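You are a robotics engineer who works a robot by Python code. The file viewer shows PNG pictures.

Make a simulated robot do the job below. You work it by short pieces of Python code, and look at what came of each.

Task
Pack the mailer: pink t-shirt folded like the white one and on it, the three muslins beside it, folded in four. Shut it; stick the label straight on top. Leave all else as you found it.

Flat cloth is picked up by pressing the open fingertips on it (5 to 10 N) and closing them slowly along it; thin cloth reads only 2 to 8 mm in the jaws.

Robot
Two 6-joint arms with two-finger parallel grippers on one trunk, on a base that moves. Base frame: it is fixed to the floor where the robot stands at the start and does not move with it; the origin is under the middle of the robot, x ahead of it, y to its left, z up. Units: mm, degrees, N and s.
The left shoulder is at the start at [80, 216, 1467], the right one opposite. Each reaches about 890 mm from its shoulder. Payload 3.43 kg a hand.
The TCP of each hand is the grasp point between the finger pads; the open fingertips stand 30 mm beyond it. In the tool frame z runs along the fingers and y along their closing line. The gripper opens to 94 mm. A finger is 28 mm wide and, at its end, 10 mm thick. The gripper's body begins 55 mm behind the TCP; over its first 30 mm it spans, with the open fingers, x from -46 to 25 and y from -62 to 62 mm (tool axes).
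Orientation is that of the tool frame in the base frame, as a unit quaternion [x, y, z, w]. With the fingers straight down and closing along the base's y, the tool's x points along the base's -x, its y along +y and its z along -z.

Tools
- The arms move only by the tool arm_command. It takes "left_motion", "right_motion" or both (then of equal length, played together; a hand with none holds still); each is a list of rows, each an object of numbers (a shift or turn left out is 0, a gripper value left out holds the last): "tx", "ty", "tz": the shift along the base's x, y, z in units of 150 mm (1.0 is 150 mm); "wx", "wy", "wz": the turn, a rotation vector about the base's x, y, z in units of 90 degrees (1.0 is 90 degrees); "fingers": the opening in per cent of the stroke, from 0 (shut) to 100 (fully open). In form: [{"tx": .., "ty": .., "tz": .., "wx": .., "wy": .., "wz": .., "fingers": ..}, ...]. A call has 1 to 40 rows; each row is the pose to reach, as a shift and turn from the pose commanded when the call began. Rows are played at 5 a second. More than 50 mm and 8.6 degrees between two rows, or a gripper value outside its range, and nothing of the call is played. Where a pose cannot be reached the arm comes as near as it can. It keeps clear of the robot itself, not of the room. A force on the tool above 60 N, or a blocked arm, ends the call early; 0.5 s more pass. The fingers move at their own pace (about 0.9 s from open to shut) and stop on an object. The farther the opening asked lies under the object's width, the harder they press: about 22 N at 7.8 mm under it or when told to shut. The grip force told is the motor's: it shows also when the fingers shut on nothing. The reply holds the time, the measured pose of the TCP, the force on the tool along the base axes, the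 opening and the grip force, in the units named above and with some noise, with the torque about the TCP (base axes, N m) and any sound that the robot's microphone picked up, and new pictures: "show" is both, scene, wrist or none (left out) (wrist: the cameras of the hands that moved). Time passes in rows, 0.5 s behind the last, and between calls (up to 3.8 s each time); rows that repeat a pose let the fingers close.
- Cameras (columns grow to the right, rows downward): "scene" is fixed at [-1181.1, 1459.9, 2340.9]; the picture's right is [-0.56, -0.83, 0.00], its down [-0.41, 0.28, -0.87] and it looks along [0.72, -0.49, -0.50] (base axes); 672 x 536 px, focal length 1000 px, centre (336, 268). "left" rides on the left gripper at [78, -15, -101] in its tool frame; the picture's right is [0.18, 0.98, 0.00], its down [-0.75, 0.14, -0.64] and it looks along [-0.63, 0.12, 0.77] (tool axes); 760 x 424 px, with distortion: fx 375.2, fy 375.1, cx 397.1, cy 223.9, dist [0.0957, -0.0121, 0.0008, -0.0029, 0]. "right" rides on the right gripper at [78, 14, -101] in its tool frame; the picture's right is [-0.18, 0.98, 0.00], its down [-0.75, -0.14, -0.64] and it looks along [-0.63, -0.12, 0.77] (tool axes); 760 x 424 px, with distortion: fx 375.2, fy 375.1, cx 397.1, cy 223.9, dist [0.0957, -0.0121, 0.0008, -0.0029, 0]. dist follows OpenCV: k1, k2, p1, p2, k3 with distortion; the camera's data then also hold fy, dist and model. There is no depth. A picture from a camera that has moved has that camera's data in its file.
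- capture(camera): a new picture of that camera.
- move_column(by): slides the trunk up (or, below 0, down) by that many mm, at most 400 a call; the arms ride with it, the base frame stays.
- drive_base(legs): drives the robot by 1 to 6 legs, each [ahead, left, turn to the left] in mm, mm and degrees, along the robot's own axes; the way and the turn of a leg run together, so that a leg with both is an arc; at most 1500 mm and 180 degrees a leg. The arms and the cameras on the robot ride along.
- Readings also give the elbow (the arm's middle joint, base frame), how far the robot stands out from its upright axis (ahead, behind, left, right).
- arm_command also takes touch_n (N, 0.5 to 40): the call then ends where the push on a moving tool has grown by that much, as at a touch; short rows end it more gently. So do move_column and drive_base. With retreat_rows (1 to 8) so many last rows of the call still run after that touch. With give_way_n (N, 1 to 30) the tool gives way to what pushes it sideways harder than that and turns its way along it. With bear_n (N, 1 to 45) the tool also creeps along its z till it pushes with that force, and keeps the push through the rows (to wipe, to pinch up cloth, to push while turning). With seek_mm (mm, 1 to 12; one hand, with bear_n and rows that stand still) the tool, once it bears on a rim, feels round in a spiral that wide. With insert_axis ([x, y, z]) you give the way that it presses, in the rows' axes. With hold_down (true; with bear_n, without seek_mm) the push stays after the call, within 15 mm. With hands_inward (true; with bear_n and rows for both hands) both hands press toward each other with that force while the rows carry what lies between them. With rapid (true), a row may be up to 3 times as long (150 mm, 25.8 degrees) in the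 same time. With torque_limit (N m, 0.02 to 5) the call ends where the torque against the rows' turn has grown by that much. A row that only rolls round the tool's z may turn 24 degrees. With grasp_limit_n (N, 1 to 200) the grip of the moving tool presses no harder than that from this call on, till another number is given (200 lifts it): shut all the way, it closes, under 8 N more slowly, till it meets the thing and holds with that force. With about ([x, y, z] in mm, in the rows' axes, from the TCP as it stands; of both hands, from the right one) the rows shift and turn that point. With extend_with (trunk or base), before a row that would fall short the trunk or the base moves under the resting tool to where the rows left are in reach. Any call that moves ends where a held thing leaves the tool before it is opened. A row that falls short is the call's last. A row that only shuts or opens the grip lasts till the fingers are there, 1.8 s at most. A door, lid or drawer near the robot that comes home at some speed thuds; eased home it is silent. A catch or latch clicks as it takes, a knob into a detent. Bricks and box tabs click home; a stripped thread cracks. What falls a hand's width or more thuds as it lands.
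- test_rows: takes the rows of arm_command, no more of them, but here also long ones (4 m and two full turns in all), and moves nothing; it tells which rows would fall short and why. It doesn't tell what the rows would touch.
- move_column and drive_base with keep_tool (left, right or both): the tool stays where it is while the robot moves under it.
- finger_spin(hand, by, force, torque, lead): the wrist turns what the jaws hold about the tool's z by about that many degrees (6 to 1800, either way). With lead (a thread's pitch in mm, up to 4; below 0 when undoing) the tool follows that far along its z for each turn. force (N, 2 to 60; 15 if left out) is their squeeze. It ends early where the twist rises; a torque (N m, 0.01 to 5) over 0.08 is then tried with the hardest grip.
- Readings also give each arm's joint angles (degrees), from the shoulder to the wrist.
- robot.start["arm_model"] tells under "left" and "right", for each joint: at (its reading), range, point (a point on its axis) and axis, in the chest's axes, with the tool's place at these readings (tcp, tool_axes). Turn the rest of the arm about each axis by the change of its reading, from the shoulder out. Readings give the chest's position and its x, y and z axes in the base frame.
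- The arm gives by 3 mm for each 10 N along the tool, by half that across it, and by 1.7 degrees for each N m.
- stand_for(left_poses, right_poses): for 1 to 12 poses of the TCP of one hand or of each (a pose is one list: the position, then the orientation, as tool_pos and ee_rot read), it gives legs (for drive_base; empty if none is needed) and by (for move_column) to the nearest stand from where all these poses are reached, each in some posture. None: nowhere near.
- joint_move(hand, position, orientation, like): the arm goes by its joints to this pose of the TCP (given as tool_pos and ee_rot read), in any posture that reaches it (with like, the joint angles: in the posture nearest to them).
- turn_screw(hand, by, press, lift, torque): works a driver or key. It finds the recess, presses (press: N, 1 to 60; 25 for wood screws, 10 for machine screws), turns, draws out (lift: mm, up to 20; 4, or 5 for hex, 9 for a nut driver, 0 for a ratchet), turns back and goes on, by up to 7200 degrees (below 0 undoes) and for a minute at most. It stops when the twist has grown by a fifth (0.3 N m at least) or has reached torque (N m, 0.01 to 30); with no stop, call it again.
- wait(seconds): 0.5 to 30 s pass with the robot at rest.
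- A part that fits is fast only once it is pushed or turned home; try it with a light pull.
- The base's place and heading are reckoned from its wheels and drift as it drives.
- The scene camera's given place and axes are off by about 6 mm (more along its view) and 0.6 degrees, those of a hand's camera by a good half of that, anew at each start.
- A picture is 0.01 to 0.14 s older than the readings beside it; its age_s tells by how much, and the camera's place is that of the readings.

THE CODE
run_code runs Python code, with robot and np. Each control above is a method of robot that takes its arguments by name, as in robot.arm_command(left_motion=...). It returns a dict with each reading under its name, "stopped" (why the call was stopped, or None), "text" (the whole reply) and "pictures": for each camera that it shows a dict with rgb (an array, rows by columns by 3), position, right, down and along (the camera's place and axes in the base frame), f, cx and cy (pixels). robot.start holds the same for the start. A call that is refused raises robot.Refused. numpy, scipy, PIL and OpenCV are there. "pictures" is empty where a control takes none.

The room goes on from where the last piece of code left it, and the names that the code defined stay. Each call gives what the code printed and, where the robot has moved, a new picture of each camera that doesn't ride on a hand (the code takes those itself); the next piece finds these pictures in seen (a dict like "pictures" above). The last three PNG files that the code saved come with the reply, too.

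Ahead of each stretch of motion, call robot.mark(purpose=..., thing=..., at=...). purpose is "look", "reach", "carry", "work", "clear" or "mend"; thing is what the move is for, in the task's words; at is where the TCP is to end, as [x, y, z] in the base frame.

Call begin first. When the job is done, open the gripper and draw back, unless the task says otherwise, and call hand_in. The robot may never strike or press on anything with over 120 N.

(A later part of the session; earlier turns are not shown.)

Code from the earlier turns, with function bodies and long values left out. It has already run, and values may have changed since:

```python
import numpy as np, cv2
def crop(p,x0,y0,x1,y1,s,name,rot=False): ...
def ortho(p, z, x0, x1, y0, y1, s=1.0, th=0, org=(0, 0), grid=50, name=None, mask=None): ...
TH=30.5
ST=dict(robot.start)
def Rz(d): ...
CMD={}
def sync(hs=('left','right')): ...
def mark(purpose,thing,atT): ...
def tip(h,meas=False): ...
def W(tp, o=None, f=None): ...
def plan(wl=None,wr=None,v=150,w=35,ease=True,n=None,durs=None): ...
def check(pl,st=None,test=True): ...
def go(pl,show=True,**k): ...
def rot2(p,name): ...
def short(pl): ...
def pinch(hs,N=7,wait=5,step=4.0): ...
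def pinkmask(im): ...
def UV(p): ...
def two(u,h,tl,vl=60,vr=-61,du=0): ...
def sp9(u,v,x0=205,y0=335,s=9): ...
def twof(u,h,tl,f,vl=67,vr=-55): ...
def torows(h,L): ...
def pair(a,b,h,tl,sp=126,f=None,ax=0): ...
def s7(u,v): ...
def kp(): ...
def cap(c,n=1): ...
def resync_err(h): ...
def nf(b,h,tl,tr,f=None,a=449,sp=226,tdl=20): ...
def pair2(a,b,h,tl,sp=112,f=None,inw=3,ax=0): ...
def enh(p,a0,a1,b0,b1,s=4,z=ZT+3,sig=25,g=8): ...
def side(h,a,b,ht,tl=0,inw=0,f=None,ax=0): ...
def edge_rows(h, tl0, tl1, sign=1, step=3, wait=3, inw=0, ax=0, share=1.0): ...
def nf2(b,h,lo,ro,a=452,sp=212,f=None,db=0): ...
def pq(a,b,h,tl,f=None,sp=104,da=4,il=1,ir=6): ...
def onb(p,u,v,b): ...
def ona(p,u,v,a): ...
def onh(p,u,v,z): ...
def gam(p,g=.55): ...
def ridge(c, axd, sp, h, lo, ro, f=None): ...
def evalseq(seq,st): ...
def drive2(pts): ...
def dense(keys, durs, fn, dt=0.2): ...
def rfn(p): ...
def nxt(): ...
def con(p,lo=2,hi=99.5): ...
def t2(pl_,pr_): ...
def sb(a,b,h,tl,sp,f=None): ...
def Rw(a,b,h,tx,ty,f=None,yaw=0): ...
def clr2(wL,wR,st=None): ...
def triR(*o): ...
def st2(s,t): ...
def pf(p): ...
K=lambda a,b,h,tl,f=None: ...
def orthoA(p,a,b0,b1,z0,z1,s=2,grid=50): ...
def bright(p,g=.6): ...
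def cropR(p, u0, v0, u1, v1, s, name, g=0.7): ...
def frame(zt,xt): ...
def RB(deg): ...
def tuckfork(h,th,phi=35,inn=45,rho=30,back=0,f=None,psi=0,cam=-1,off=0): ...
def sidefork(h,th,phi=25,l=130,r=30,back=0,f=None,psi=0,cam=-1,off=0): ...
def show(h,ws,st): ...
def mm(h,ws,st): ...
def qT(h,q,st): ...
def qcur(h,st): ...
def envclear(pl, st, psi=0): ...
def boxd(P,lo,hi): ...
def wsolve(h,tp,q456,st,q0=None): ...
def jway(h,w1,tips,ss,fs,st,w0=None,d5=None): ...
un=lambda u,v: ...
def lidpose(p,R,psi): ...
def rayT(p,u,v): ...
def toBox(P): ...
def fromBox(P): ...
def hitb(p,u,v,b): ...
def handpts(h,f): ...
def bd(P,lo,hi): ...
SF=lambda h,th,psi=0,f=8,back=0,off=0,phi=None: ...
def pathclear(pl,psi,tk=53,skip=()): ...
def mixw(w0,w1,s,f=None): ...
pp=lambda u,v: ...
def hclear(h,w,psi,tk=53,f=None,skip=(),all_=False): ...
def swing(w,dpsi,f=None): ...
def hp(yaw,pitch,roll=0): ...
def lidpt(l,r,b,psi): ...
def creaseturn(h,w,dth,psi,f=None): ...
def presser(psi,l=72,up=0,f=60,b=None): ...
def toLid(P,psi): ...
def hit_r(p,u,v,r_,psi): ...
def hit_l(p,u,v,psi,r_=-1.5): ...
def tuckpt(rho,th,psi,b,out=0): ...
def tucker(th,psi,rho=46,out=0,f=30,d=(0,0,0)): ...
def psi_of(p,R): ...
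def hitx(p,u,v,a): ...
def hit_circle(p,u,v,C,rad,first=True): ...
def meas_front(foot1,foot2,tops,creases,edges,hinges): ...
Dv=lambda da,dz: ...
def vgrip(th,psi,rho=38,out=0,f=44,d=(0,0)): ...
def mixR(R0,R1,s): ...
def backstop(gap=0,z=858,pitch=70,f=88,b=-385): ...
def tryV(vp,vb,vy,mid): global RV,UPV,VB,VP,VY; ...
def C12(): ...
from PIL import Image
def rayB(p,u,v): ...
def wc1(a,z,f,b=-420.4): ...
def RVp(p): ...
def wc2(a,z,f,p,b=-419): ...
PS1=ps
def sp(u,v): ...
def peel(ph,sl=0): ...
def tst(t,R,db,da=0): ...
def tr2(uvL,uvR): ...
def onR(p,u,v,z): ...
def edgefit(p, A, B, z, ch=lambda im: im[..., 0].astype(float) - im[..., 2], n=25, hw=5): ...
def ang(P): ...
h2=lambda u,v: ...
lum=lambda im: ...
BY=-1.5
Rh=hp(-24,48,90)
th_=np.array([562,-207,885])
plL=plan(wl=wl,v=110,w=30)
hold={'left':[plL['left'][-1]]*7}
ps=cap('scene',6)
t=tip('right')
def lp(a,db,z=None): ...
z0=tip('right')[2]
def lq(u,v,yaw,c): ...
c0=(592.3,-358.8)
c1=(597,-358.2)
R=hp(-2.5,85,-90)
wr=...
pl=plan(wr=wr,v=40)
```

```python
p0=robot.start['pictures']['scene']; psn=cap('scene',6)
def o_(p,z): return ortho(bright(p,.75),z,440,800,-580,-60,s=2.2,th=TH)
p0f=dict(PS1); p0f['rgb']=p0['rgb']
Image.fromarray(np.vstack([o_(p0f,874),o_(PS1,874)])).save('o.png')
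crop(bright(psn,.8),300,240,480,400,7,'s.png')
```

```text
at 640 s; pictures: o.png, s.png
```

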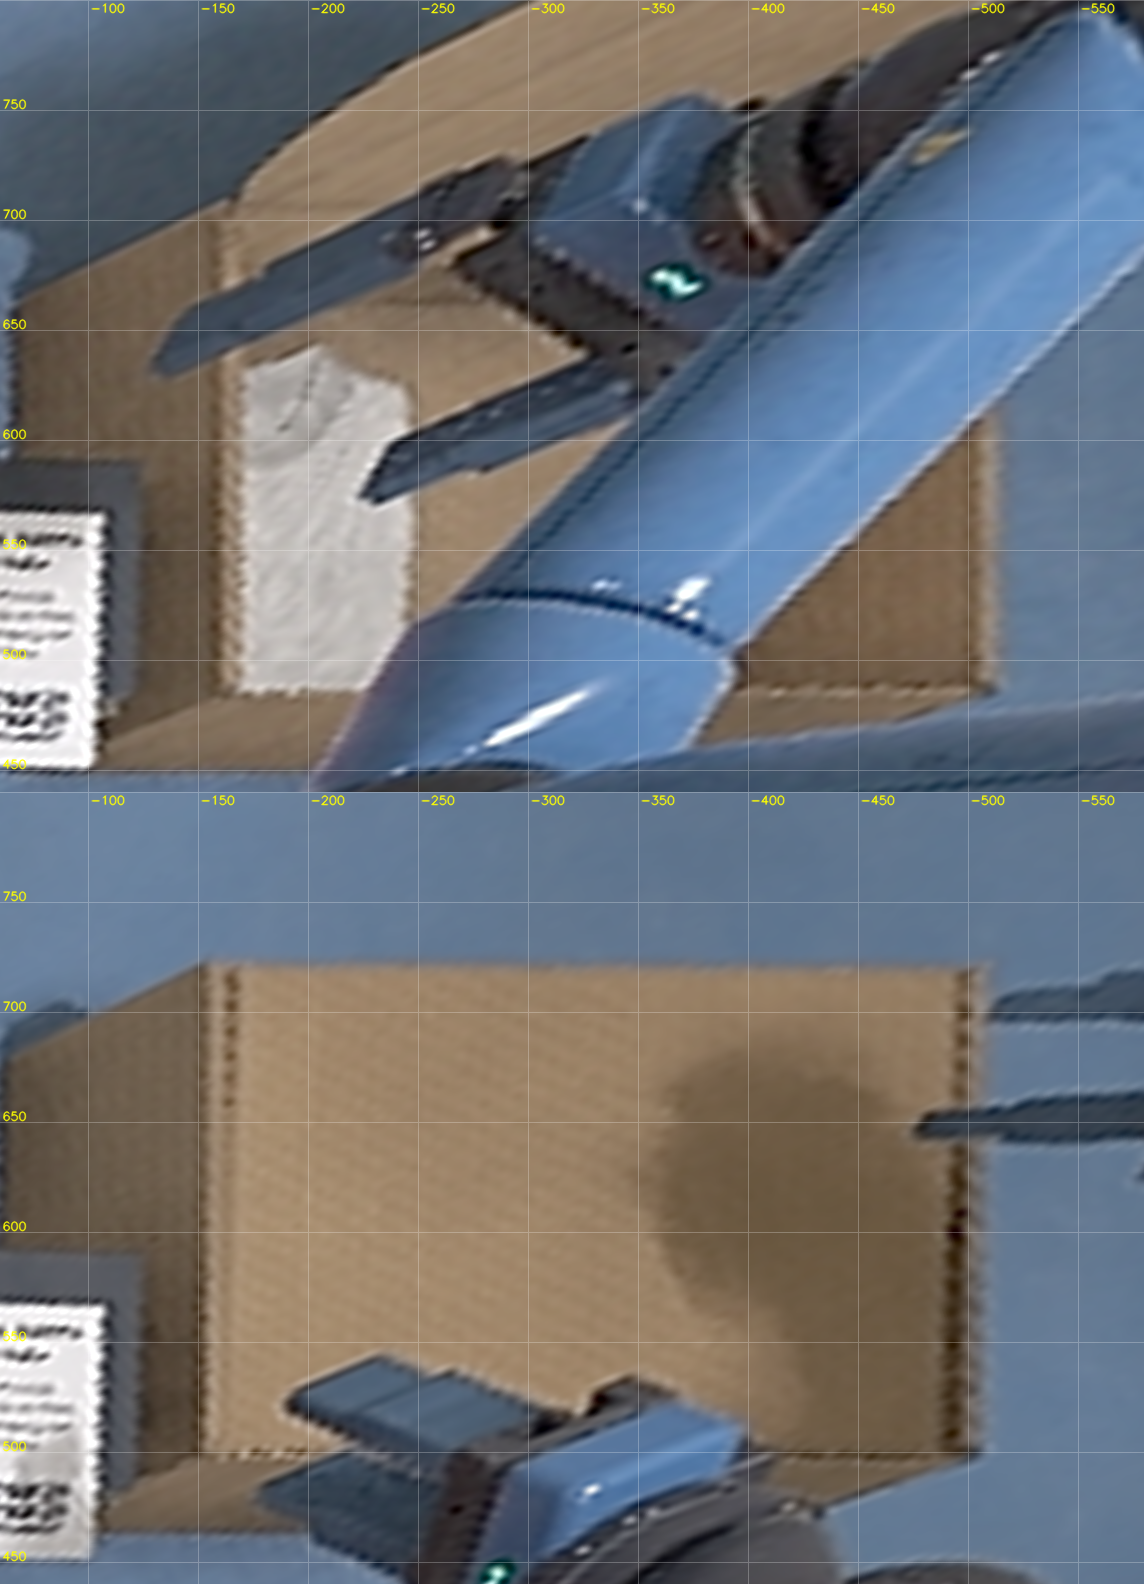

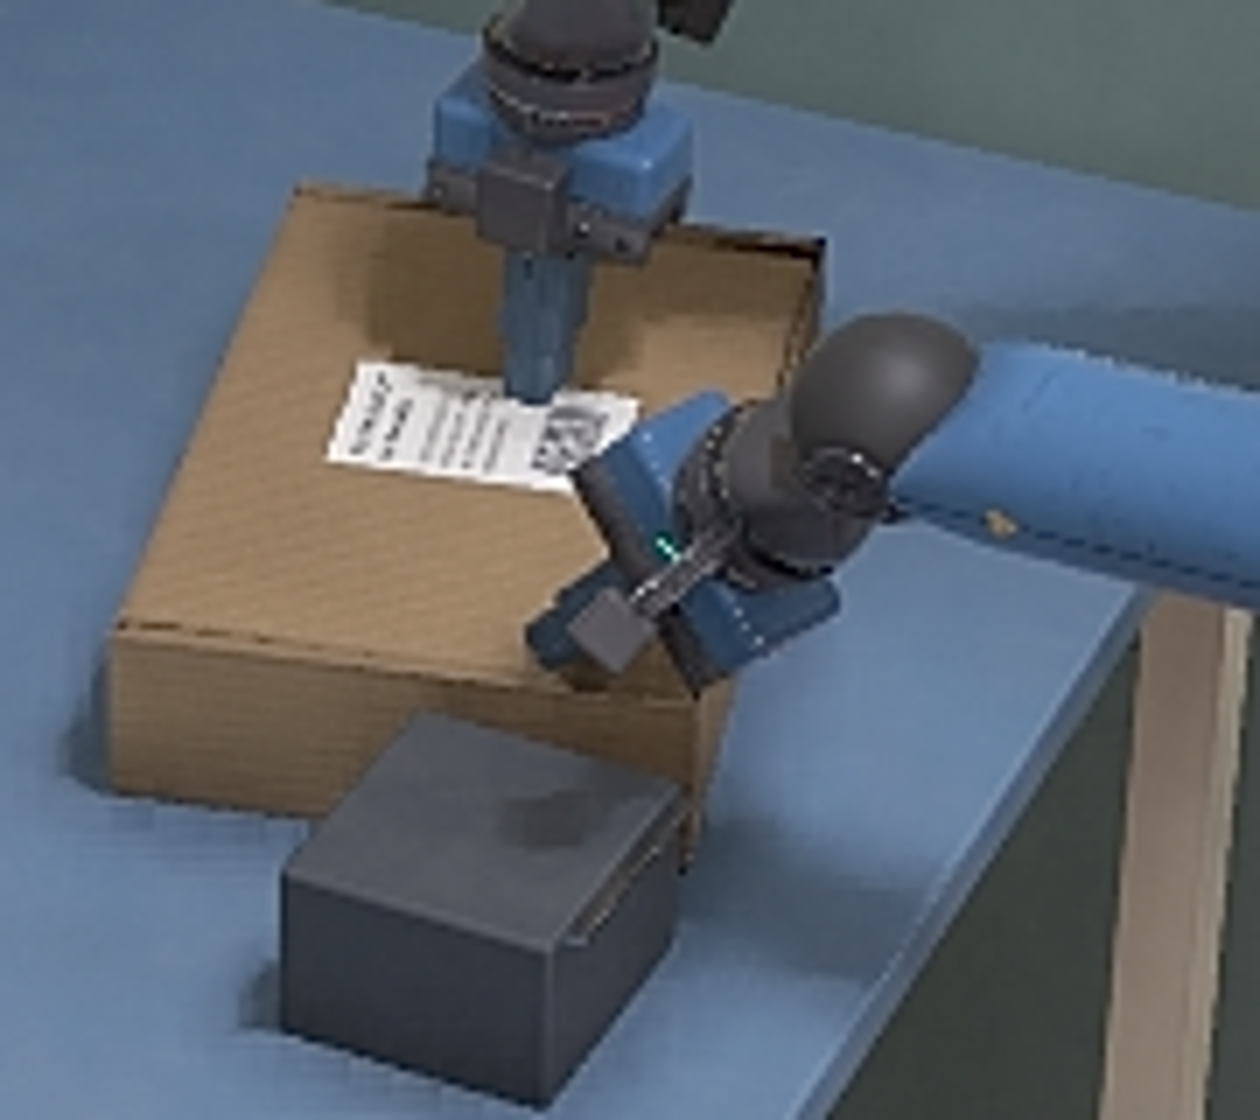

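```python
sync()
cA=np.array([648.4,-346.2,0]); cB=np.array([597,-363,0.]); dy=-13.8
def rig(h,s,extra=0):
    t=tip(h); c=cA+(cB-cA)*s
    return W(c+Rz(dy*s)@(t-cA)+[extra*min(1,3*s),0,0],Rz(dy*s)@CMD[h][1],0)
wl=[rig('left',s) for s in(.33,.66,1)]; wr=[rig('right',s,-7) for s in(.33,.66,1)]
pl=plan(wl,wr,v=30,w=10)
for h in pl: pl[h]=[(CMD[h][0],CMD[h][1],0)]*2+pl[h]
check(pl)
if 'every row' in short(pl):
    mark('mend','mailer',wr[-1][0]-30*wr[-1][1][:,2])
    r=go(pl,bear_n=12,insert_axis=[0,0,-1])
    print(tip('left',True),tip('right',True))
    pr=cap('right',4); PR13=pr
    ortho(bright(pr,.8),875,470,730,-460,-230,s=4,th=TH,name='o.png')
    psn=cap('scene',6); Image.fromarray(o_(psn,874)).save('s.png')
```

```text
left N 16 min margin 34 at 15 max step 1.3 1.2
right N 16 min margin 26 at 13 max step 5.3 1.2
min arm clearance 114 at 6
every row is in reach
t 643.9 stopped None base [206.6, -251.5, 31.3] chest [207.0, -252.6, 1472.7]
  left T [ 531.9 -194.8  899.8] F [ 2.2  1.2 11. ] w 0.0 gf 16.6 q [-1.3, -9.2, 0.0, 95.2, 30.2, -53.7, -138.1]
  right T [ 579.9 -390.7  904. ] F [ 7.6  1.2 10.9] w 0.0 gf 16.9 q [-18.8, 16.3, 0.0, 75.4, -2.6, -87.5, -54.3]
  >> ["left joints allow a turn about the tool's z of: [30.0, -310.0]", "right joints allow a turn about the tool's z of: [220.0, -110.0]"]
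[ 548.1 -207.2  877.8] [ 582.5 -391.2  874.1]
at 644 s; pictures: scene, o.png, s.png
```

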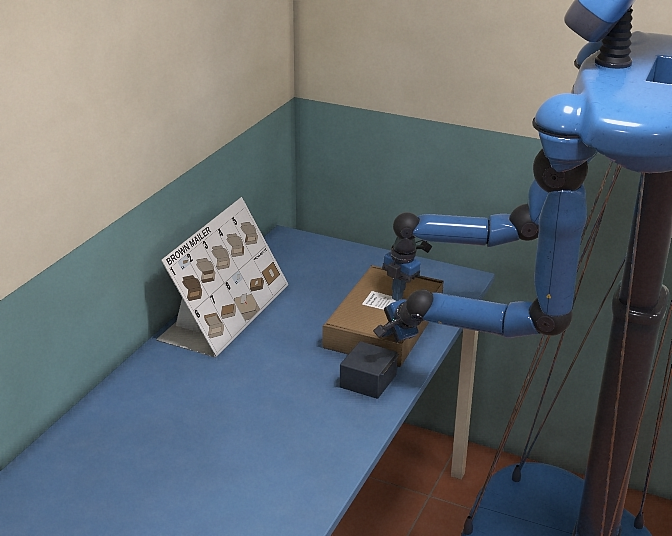

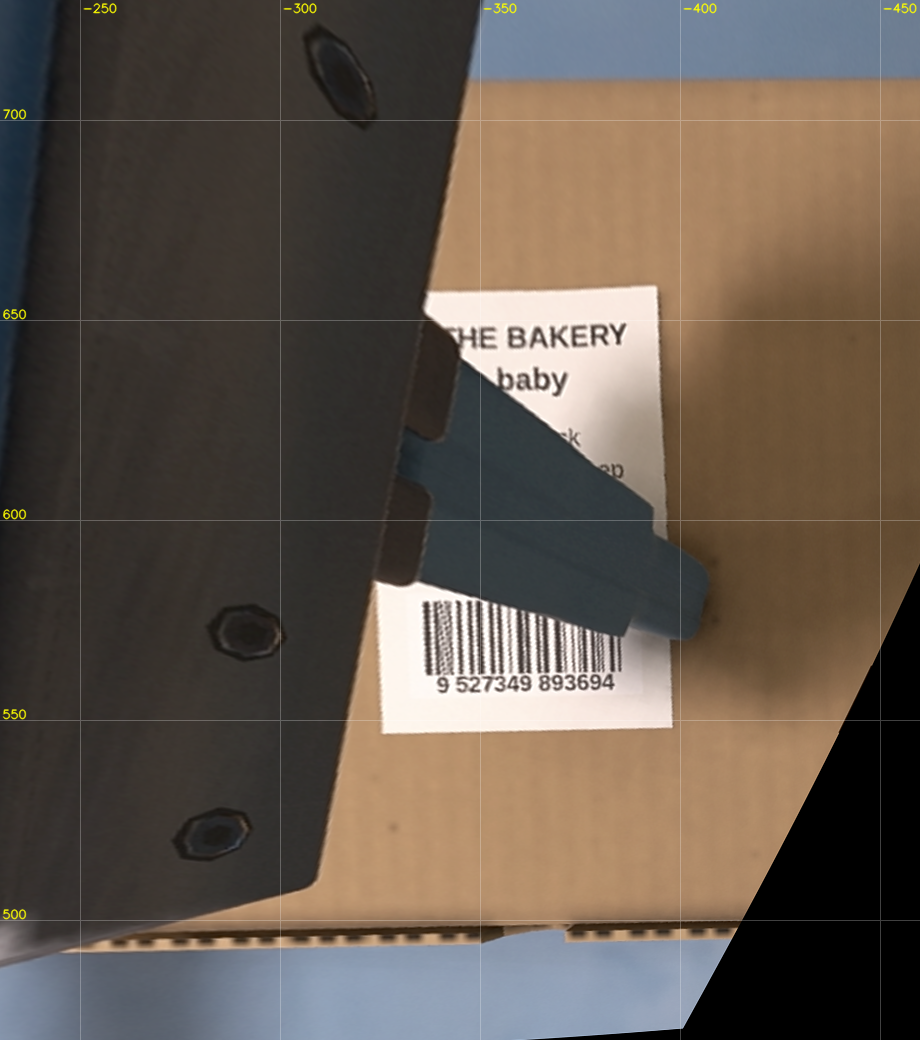

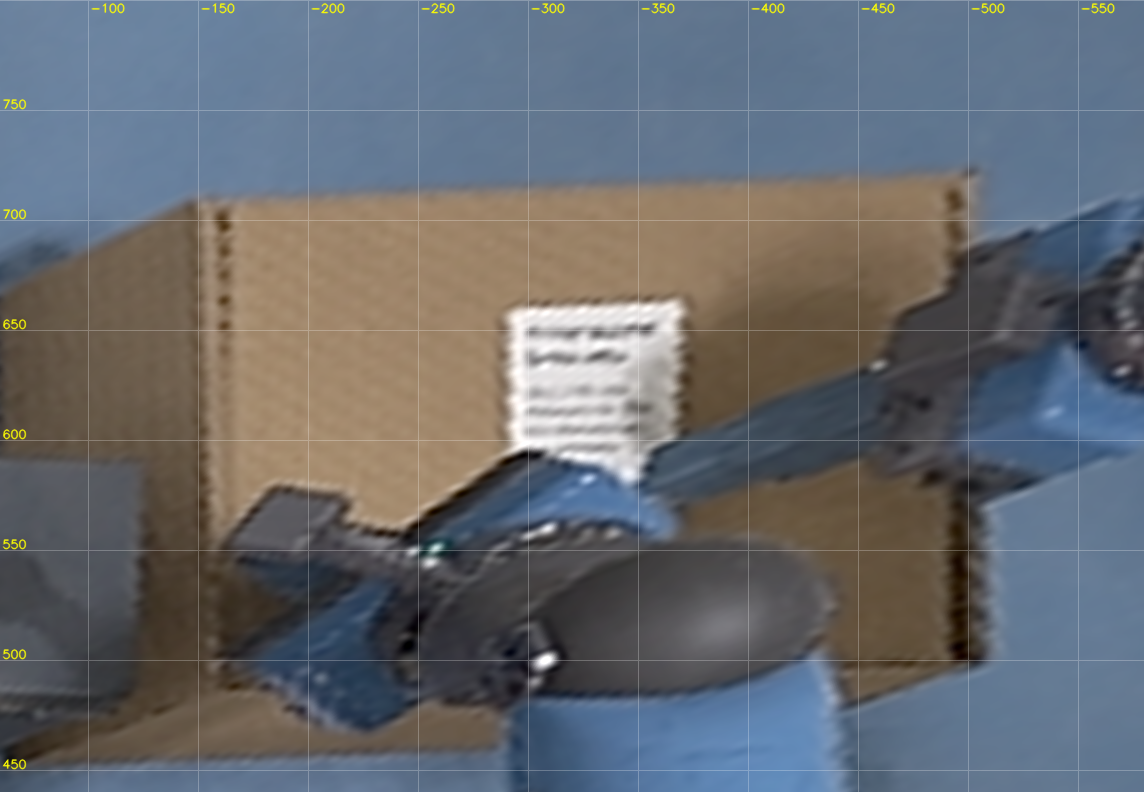

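```python
sync()
cL=np.array([602.6,-359.7,0]); yl=1.5; Rd=hp(yl,90,-90)
def dab(v,z): return cL+Rz(yl)@np.array([0,v,z])
tl=tip('left'); tr=tip('right'); Rl=CMD['left'][1]
parkL=W([430,-150,1010],hp(-20,45,75),88)
wl=[W(tl+[0,0,14],Rl,0),W(tl+[-25,12,60],Rl,40),W([470,-172,985],hp(-28,46,82),80),parkL]
wr=[W(tr+[2,0,10],None,0),W(dab(-26,889),mixR(CMD['right'][1],Rd,.6),45),W(dab(-22,886),Rd,82),W(dab(-22,878.5),Rd,82)]
pl=plan(wl,wr,durs=[.35,.6,.6,.5]); check(pl)
if 'every row' in short(pl):
    mark('reach','label',dab(-22,904))
    r=go(pl)
    mark('work','label',dab(-22,904))
    r=go({'right':[pl['right'][-1]]*6},bear_n=10)
    print(tip('right',True),ST['right_torque'] if 'right_torque' in ST else '')
    pr=cap('right',4); Image.fromarray(bright(pr,.8)['rgb']).resize((1520,848),Image.BICUBIC).save('r.png')
```

```text
left N 12 min margin 12 at 11 max step 25.8 5.3
right N 12 min margin 24 at 7 max step 8.6 3.5
min arm clearance 115 at 0
every row is in reach
t 646.8 stopped None base [206.6, -251.6, 31.3] chest [207.5, -252.4, 1472.8]
  left T [ 408.1 -143.5 1026.4] F [ 1.2 -0.5  0.8] w 86.4 gf 0.1 q [5.0, -34.3, 0.0, 134.5, 20.7, -60.6, -104.0]
  right T [ 598.5 -383.2  905.6] F [-3.5 -0.7  7.5] w 81.2 gf 0.0 q [-17.9, 23.0, 0.0, 65.9, -0.2, -89.4, -73.0]
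  >> ["left joints allow a turn about the tool's z of: [60.0, -270.0]", "right joints allow a turn about the tool's z of: [240.0, -100.0]"]
t 648.1 stopped None base [206.6, -251.6, 31.3] chest [206.7, -253.2, 1472.7]
  left T [ 407.4 -143.6 1026.4] F [ 1.5 -0.3  0.7] w 86.4 gf 0.0 q [4.9, -34.3, 0.0, 134.5, 20.8, -60.6, -104.1]
  right T [ 598.8 -383.2  905.4] F [-4.3 -1.4 10. ] w 80.8 gf 0.1 q [-17.9, 23.0, 0.0, 65.7, -0.2, -89.0, -73.0]
  >> ["right joints allow a turn about the tool's z of: [240.0, -100.0]"]
[ 598.6 -383.4  875.4]
at 648 s; pictures: scene, r.png
```

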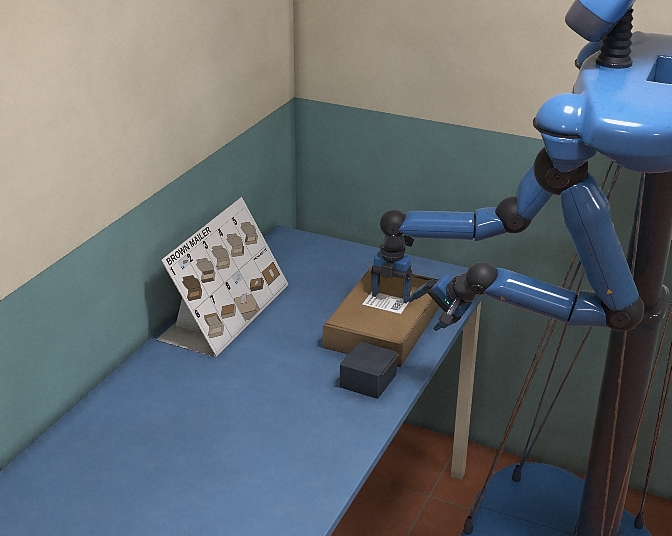

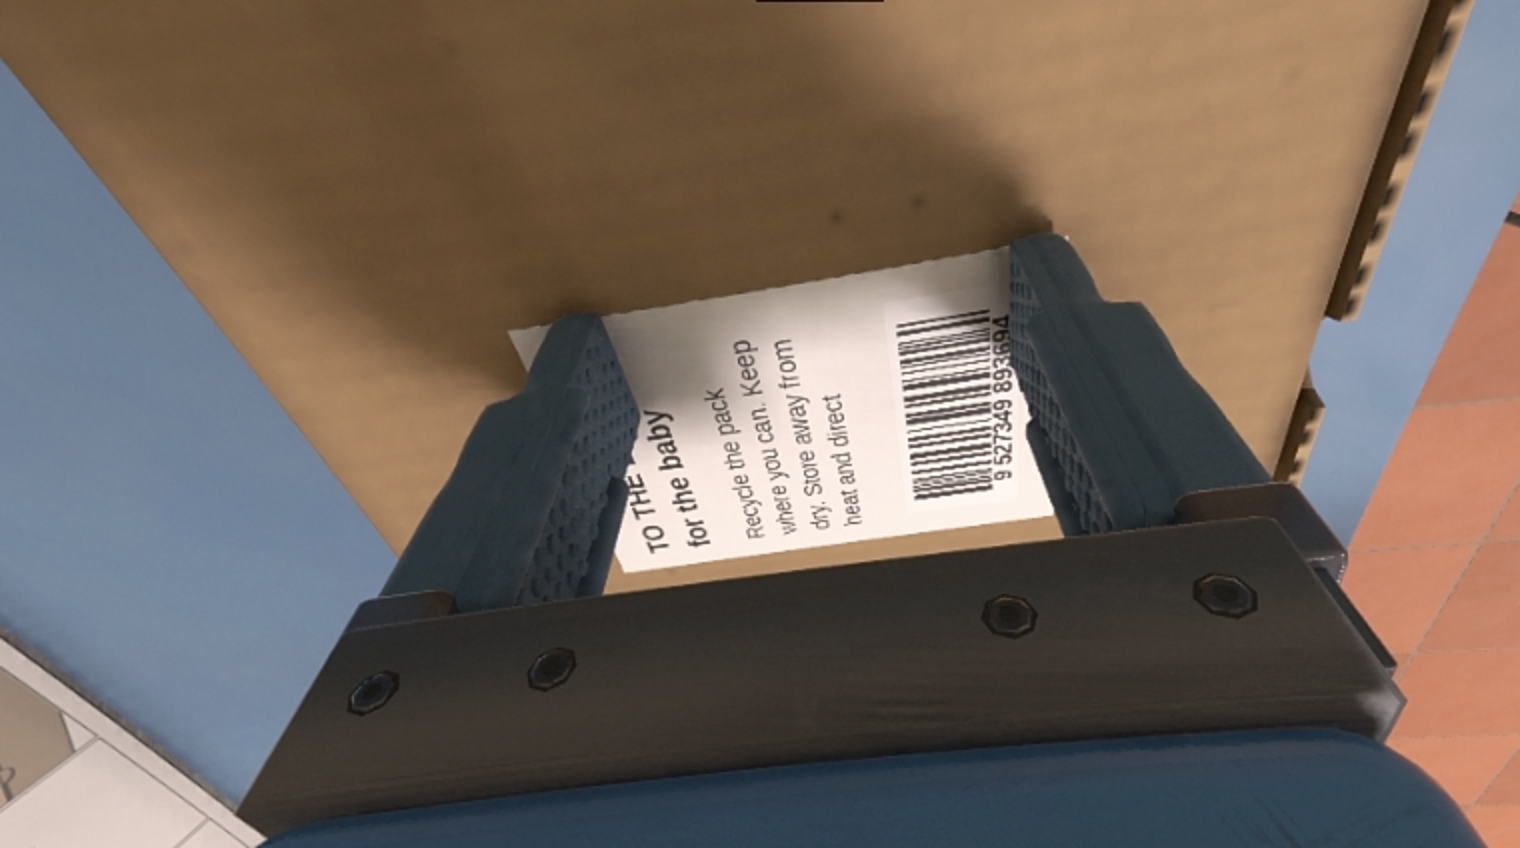

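```python
sync(['right']); tr=tip('right'); vb=Rz(yl)@np.array([0,1.,0])
tg=tr+vb*45+[2.5,0,3.5]
wr=[W(tr+vb*2+[0,0,13],None,82),W(tr+vb*23+[1,0,19],None,82),W(tr+vb*43+[2.5,0,13],None,82),W(tg,None,82)]
pl=plan(wr=wr,v=55); check(pl)
if 'every row' in short(pl):
    mark('work','label',tg+[0,0,27])
    r=go(pl)
    r=go({'right':[pl['right'][-1]]*5},bear_n=10)
    print(tip('right',True))
    pr=cap('right',4); Image.fromarray(bright(pr,.8)['rgb']).resize((1520,848),Image.BICUBIC).save('r.png')
```

```text
right N 8 min margin 23 at 1 max step 11.6 0.0
min arm clearance 175 at 6
every row is in reach
t 650.1 stopped None base [206.6, -251.6, 31.3] chest [207.5, -252.7, 1472.7]
  left T [ 408.5 -143.6 1025.9] F [ 2.3 -0.2  1. ] w 86.4 gf 0.0 q [4.9, -34.2, 0.0, 134.4, 20.8, -60.6, -104.1]
  right T [ 599.9 -338.1  906. ] F [-0.6 -1.2  3. ] w 81.5 gf 0.1 q [-22.7, 26.8, 0.0, 59.9, -0.1, -87.6, -68.2]
  >> ["right joints allow a turn about the tool's z of: [240.0, -100.0]"]
t 651.3 stopped None base [206.6, -251.6, 31.3] chest [207.0, -253.0, 1472.7]
  left T [ 408.  -143.7 1025.9] F [ 2.4 -0.3  1. ] w 86.4 gf 0.0 q [4.9, -34.2, 0.0, 134.4, 20.8, -60.6, -104.1]
  right T [ 599.8 -338.   905.4] F [-2.2 -2.2  9.1] w 81.2 gf 0.1 q [-22.8, 26.5, 0.0, 60.3, -0.2, -87.1, -68.1]
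  >> ["right joints allow a turn about the tool's z of: [240.0, -100.0]"]
[ 599.7 -338.2  875.4]
at 651 s; pictures: scene, r.png
```

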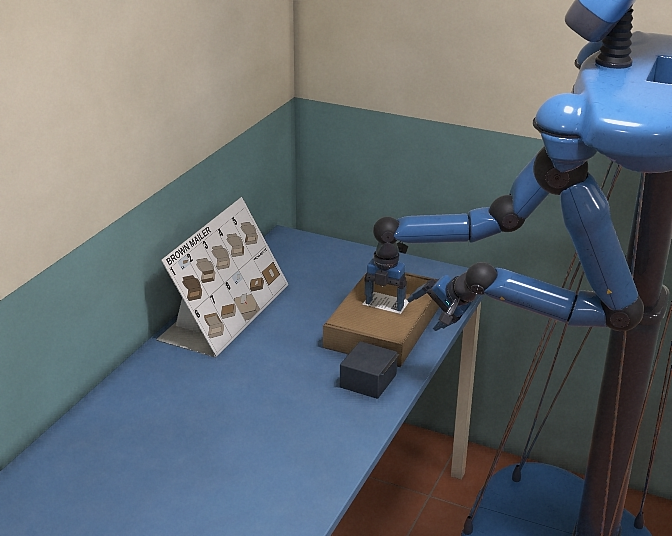

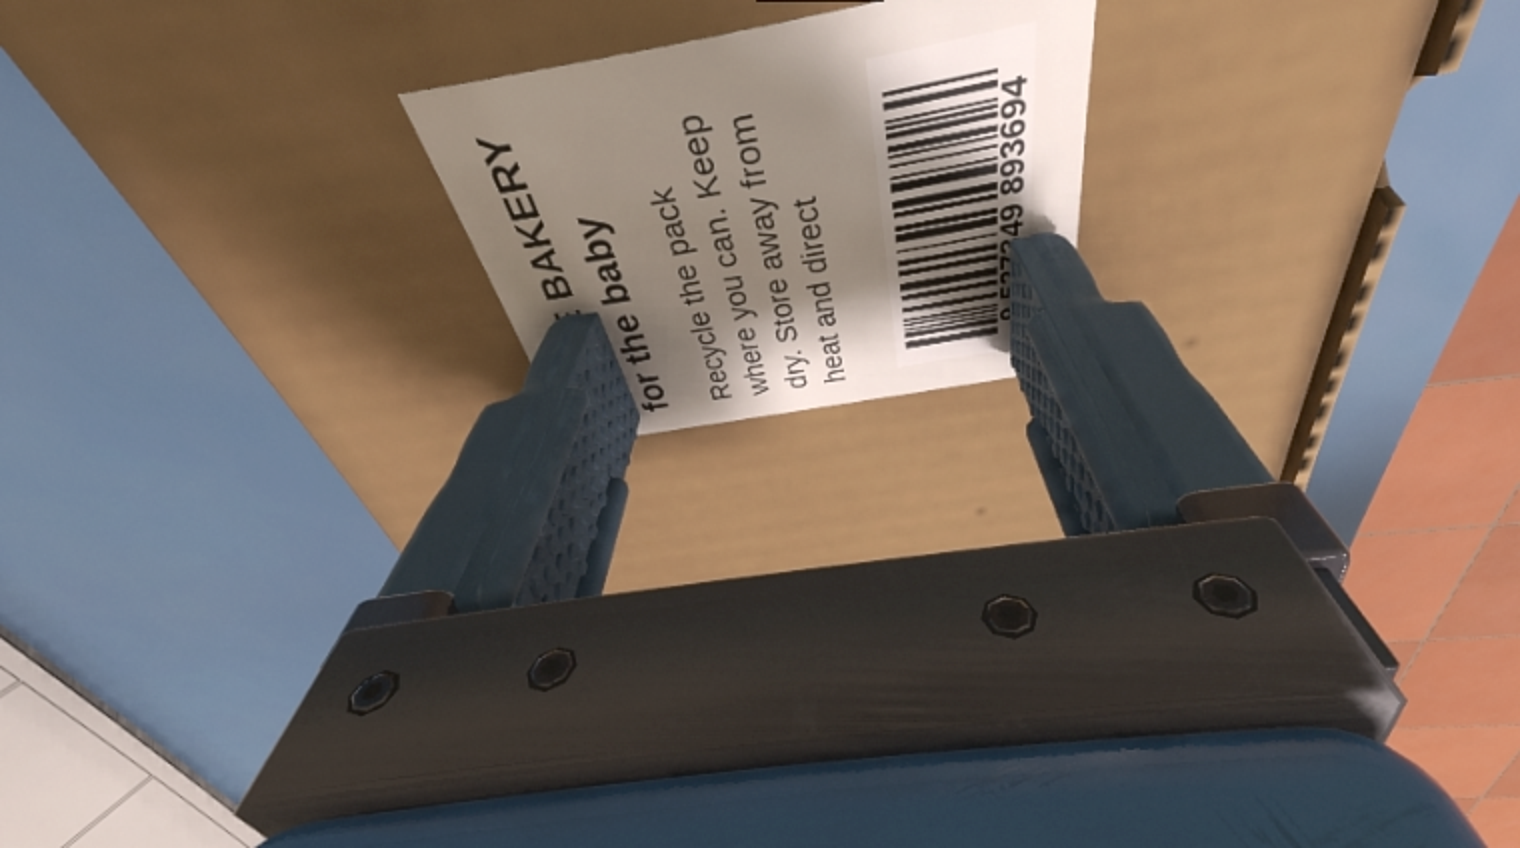

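```python
sync(['right']); tr=tip('right')
pk=W([535,-470,1040],hp(0,70,-90),92)
wr=[W(tr+[0,0,25],None,84),W(tr+[-15,-35,95],hp(1,82,-90),90),pk]
pl=plan(wr=wr,v=140,w=30); check(pl)
if 'every row' in short(pl):
    mark('clear','mailer',pk[0]-30*pk[1][:,2])
    r=go(pl)
    pr=cap('right',4); PRF=pr; Image.fromarray(bright(pr,.8)['rgb']).resize((1520,848),Image.BICUBIC).save('r.png')
    pL=cap('left',4); rot2(bright(pL,.75),'l.png')
    psn=cap('scene',8); crop(bright(psn,.8),300,240,480,410,7,'s.png')
```

```text
right N 11 min margin 10 at 7 max step 26.2 2.5
min arm clearance 173 at 1
every row is in reach
t 653.9 stopped None base [206.6, -251.6, 31.3] chest [208.3, -252.1, 1472.7]
  left T [ 409.2 -143.5 1025.7] F [2.2 0.1 1.5] w 86.4 gf 0.0 q [5.0, -34.2, 0.0, 134.4, 20.8, -60.6, -104.1]
  right T [ 523.5 -469.7 1063.5] F [-0.2  0.2 -1. ] w 89.6 gf 0.1 q [-11.6, 1.4, 0.0, 122.4, -4.5, -105.1, -79.6]
  >> ["right joints allow a turn about the tool's z of: [250.0, -90.0]"]
at 654 s; pictures: scene, r.png, l.png, s.png
```

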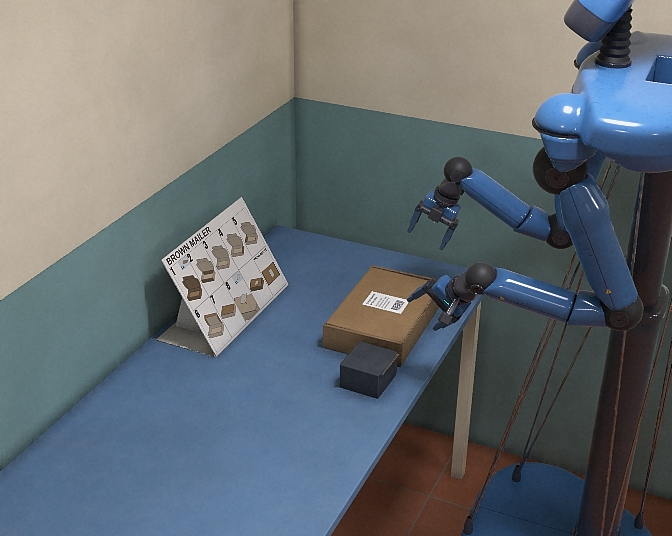

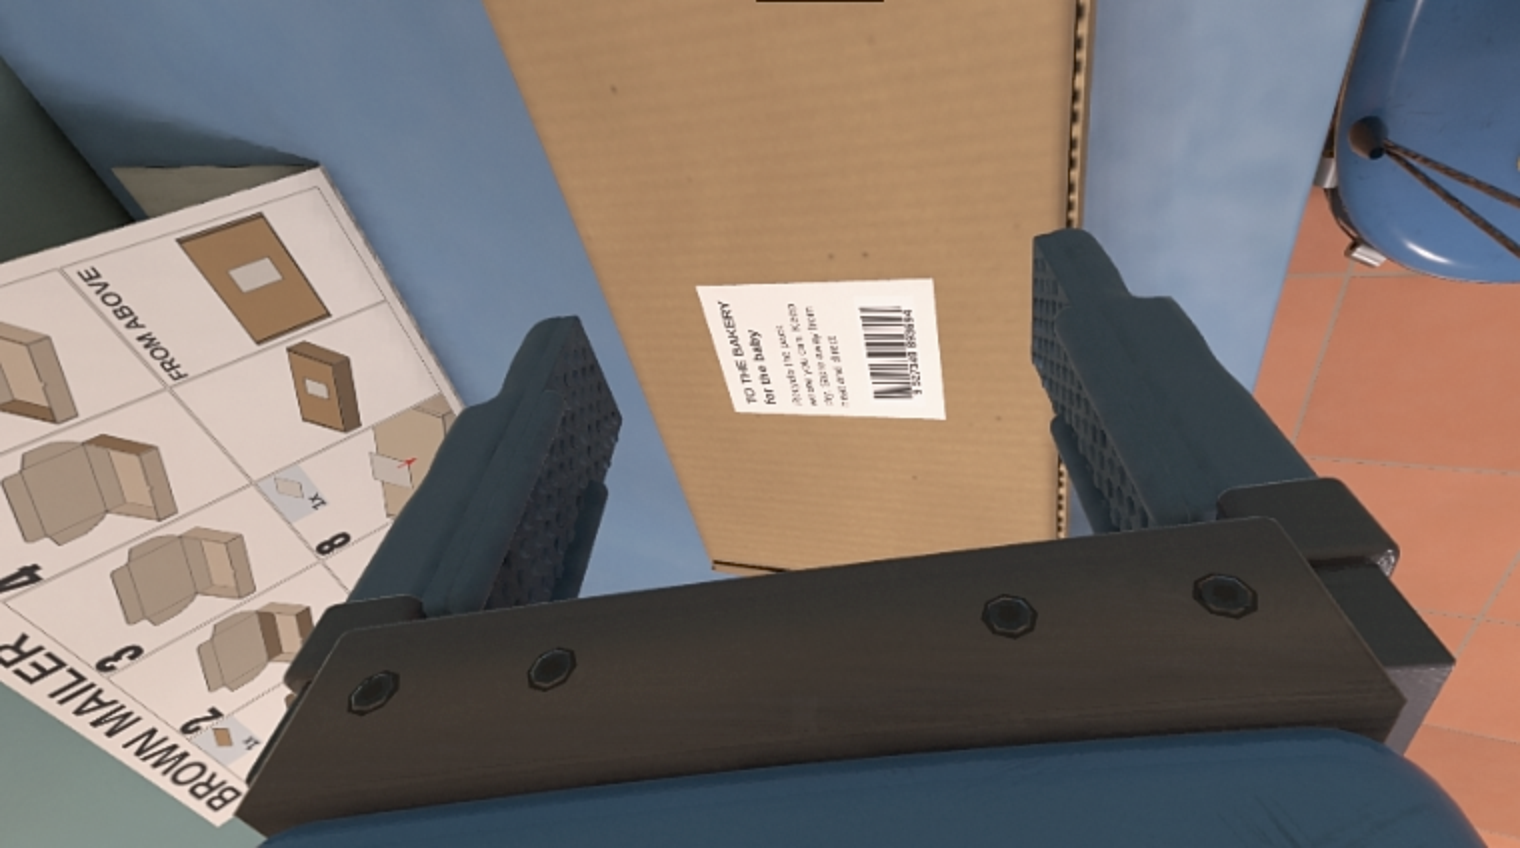

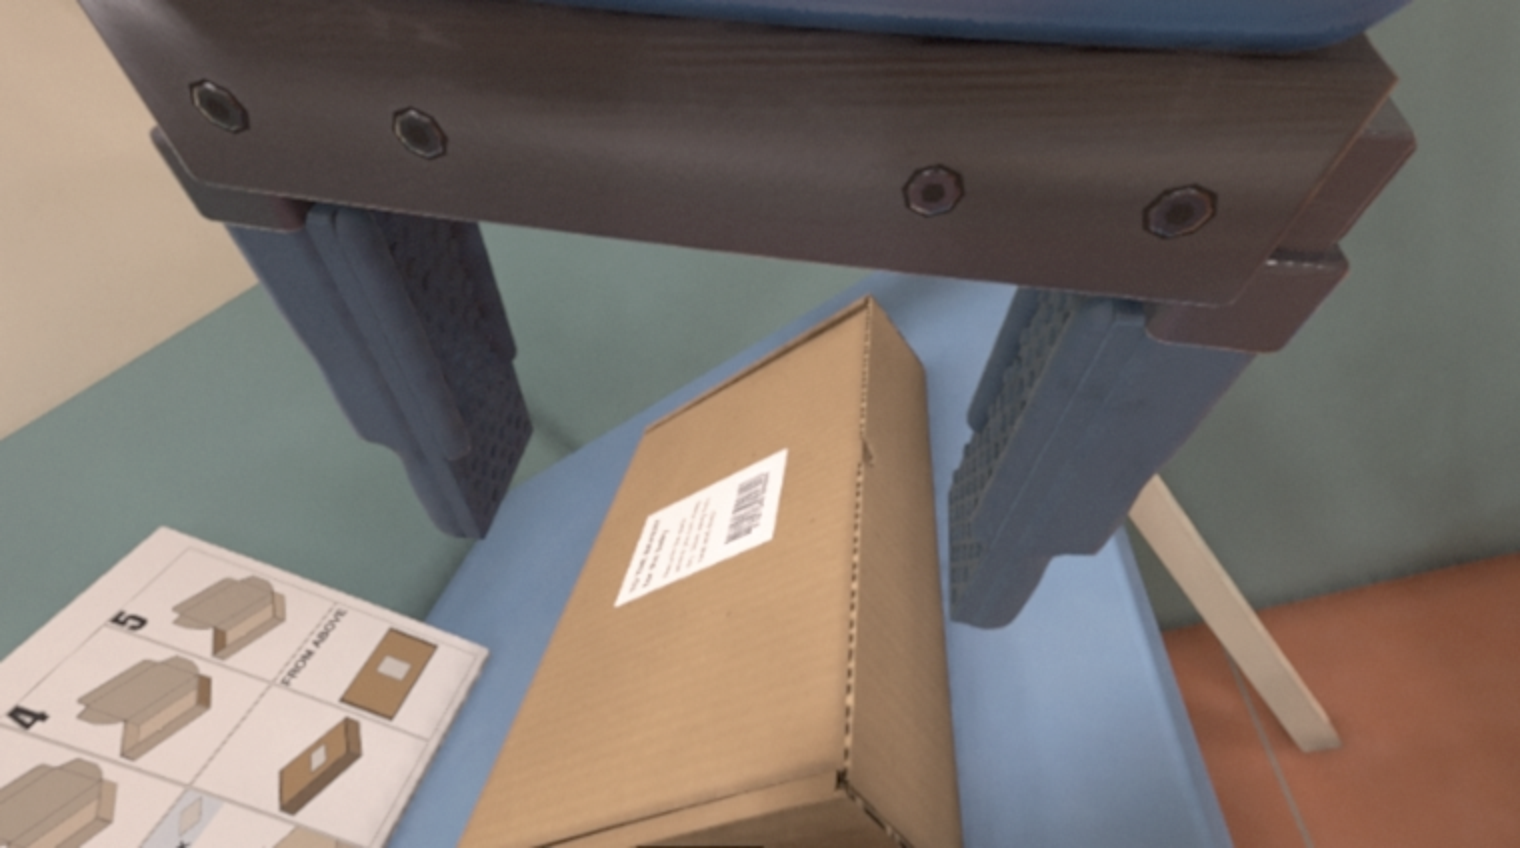

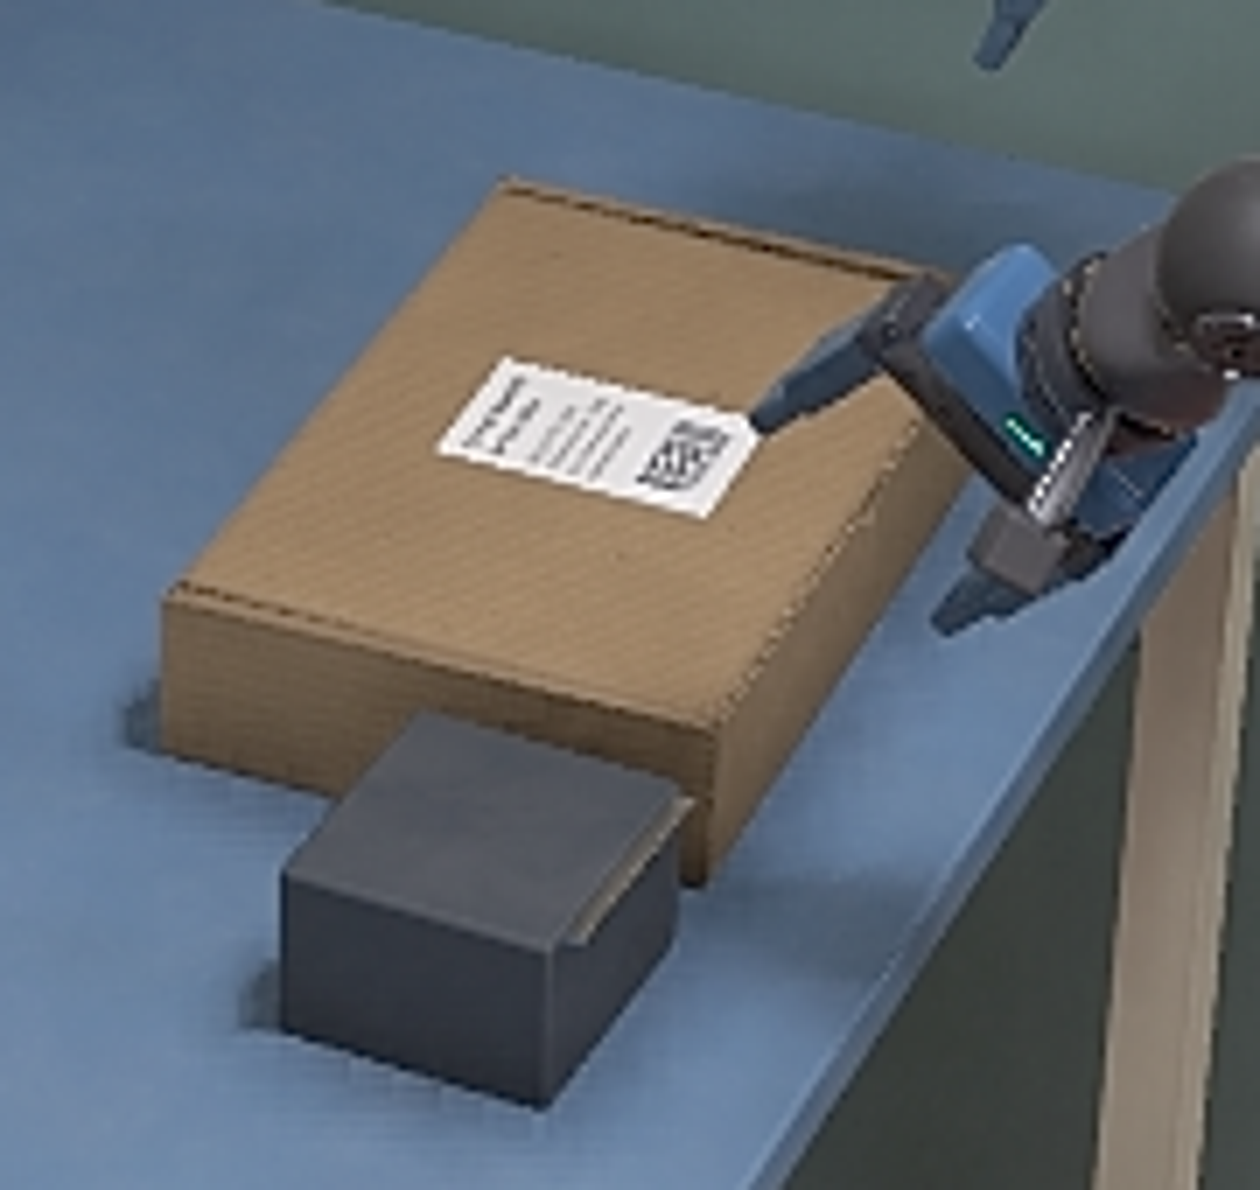

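```python
print('back edge',ang(edgefit(PRF,h2(488,8),h2(708,550),876)))
for nm,A,B in(('far',(699,295),(733,403)),('near',(933,288),(945,410)),('right',(710,286),(922,280)),('left',(745,411),(935,419))):
    print(nm,ang(edgefit(PRF,h2(*A),h2(*B),875,lum,hw=3)))
ortho(bright(PRF,.8),875,460,740,-560,-160,s=3,th=TH,name='o.png')
Image.fromarray(np.hstack([robot.start['pictures']['scene']['rgb'],psn['rgb']])).save('s.png')
```

```text
back edge (array([ 711.2, -381.8,  876. ]), np.float64(0.52), 313)
far (array([ 658., -357.,  875.]), np.float64(0.79), 65)
near (array([ 545.3, -360.7,  875. ]), np.float64(0.97), 65)
right (array([ 598.6, -394.9,  875. ]), np.float64(1.7), 101)
left (array([ 598.8, -319.8,  875. ]), np.float64(2.03), 102)
at 654 s; pictures: o.png, s.png
```

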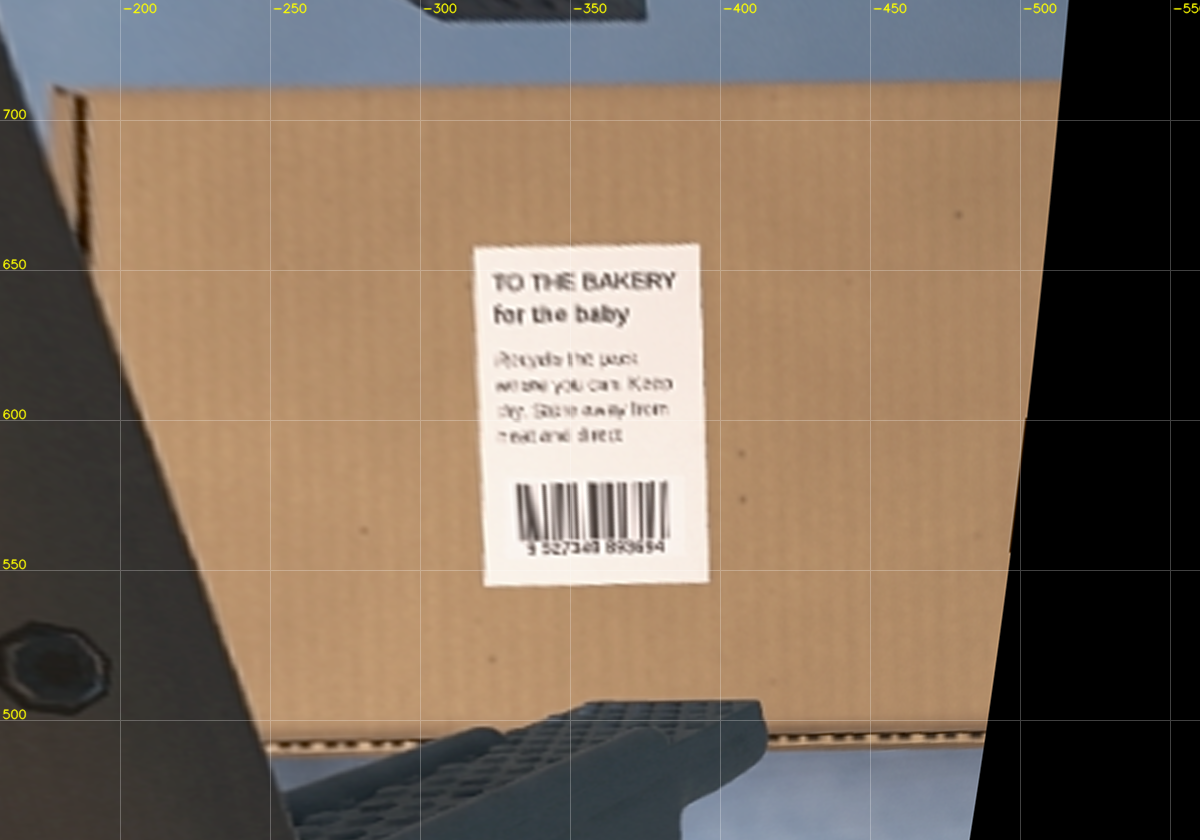

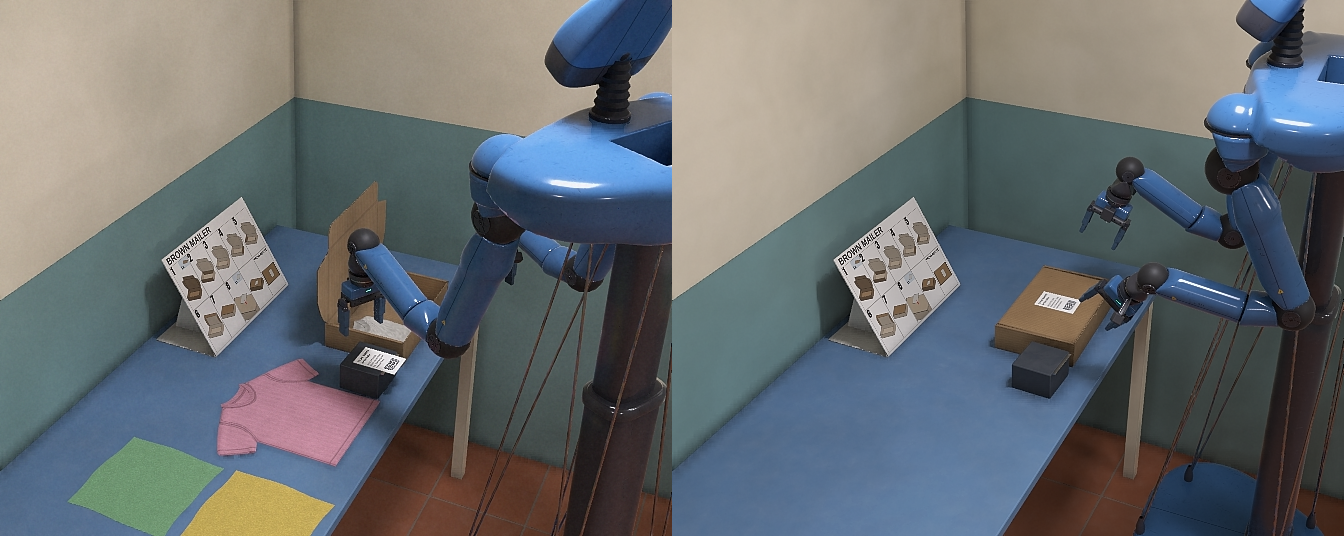

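Request:
hand_in()

```text
Handed in.
```

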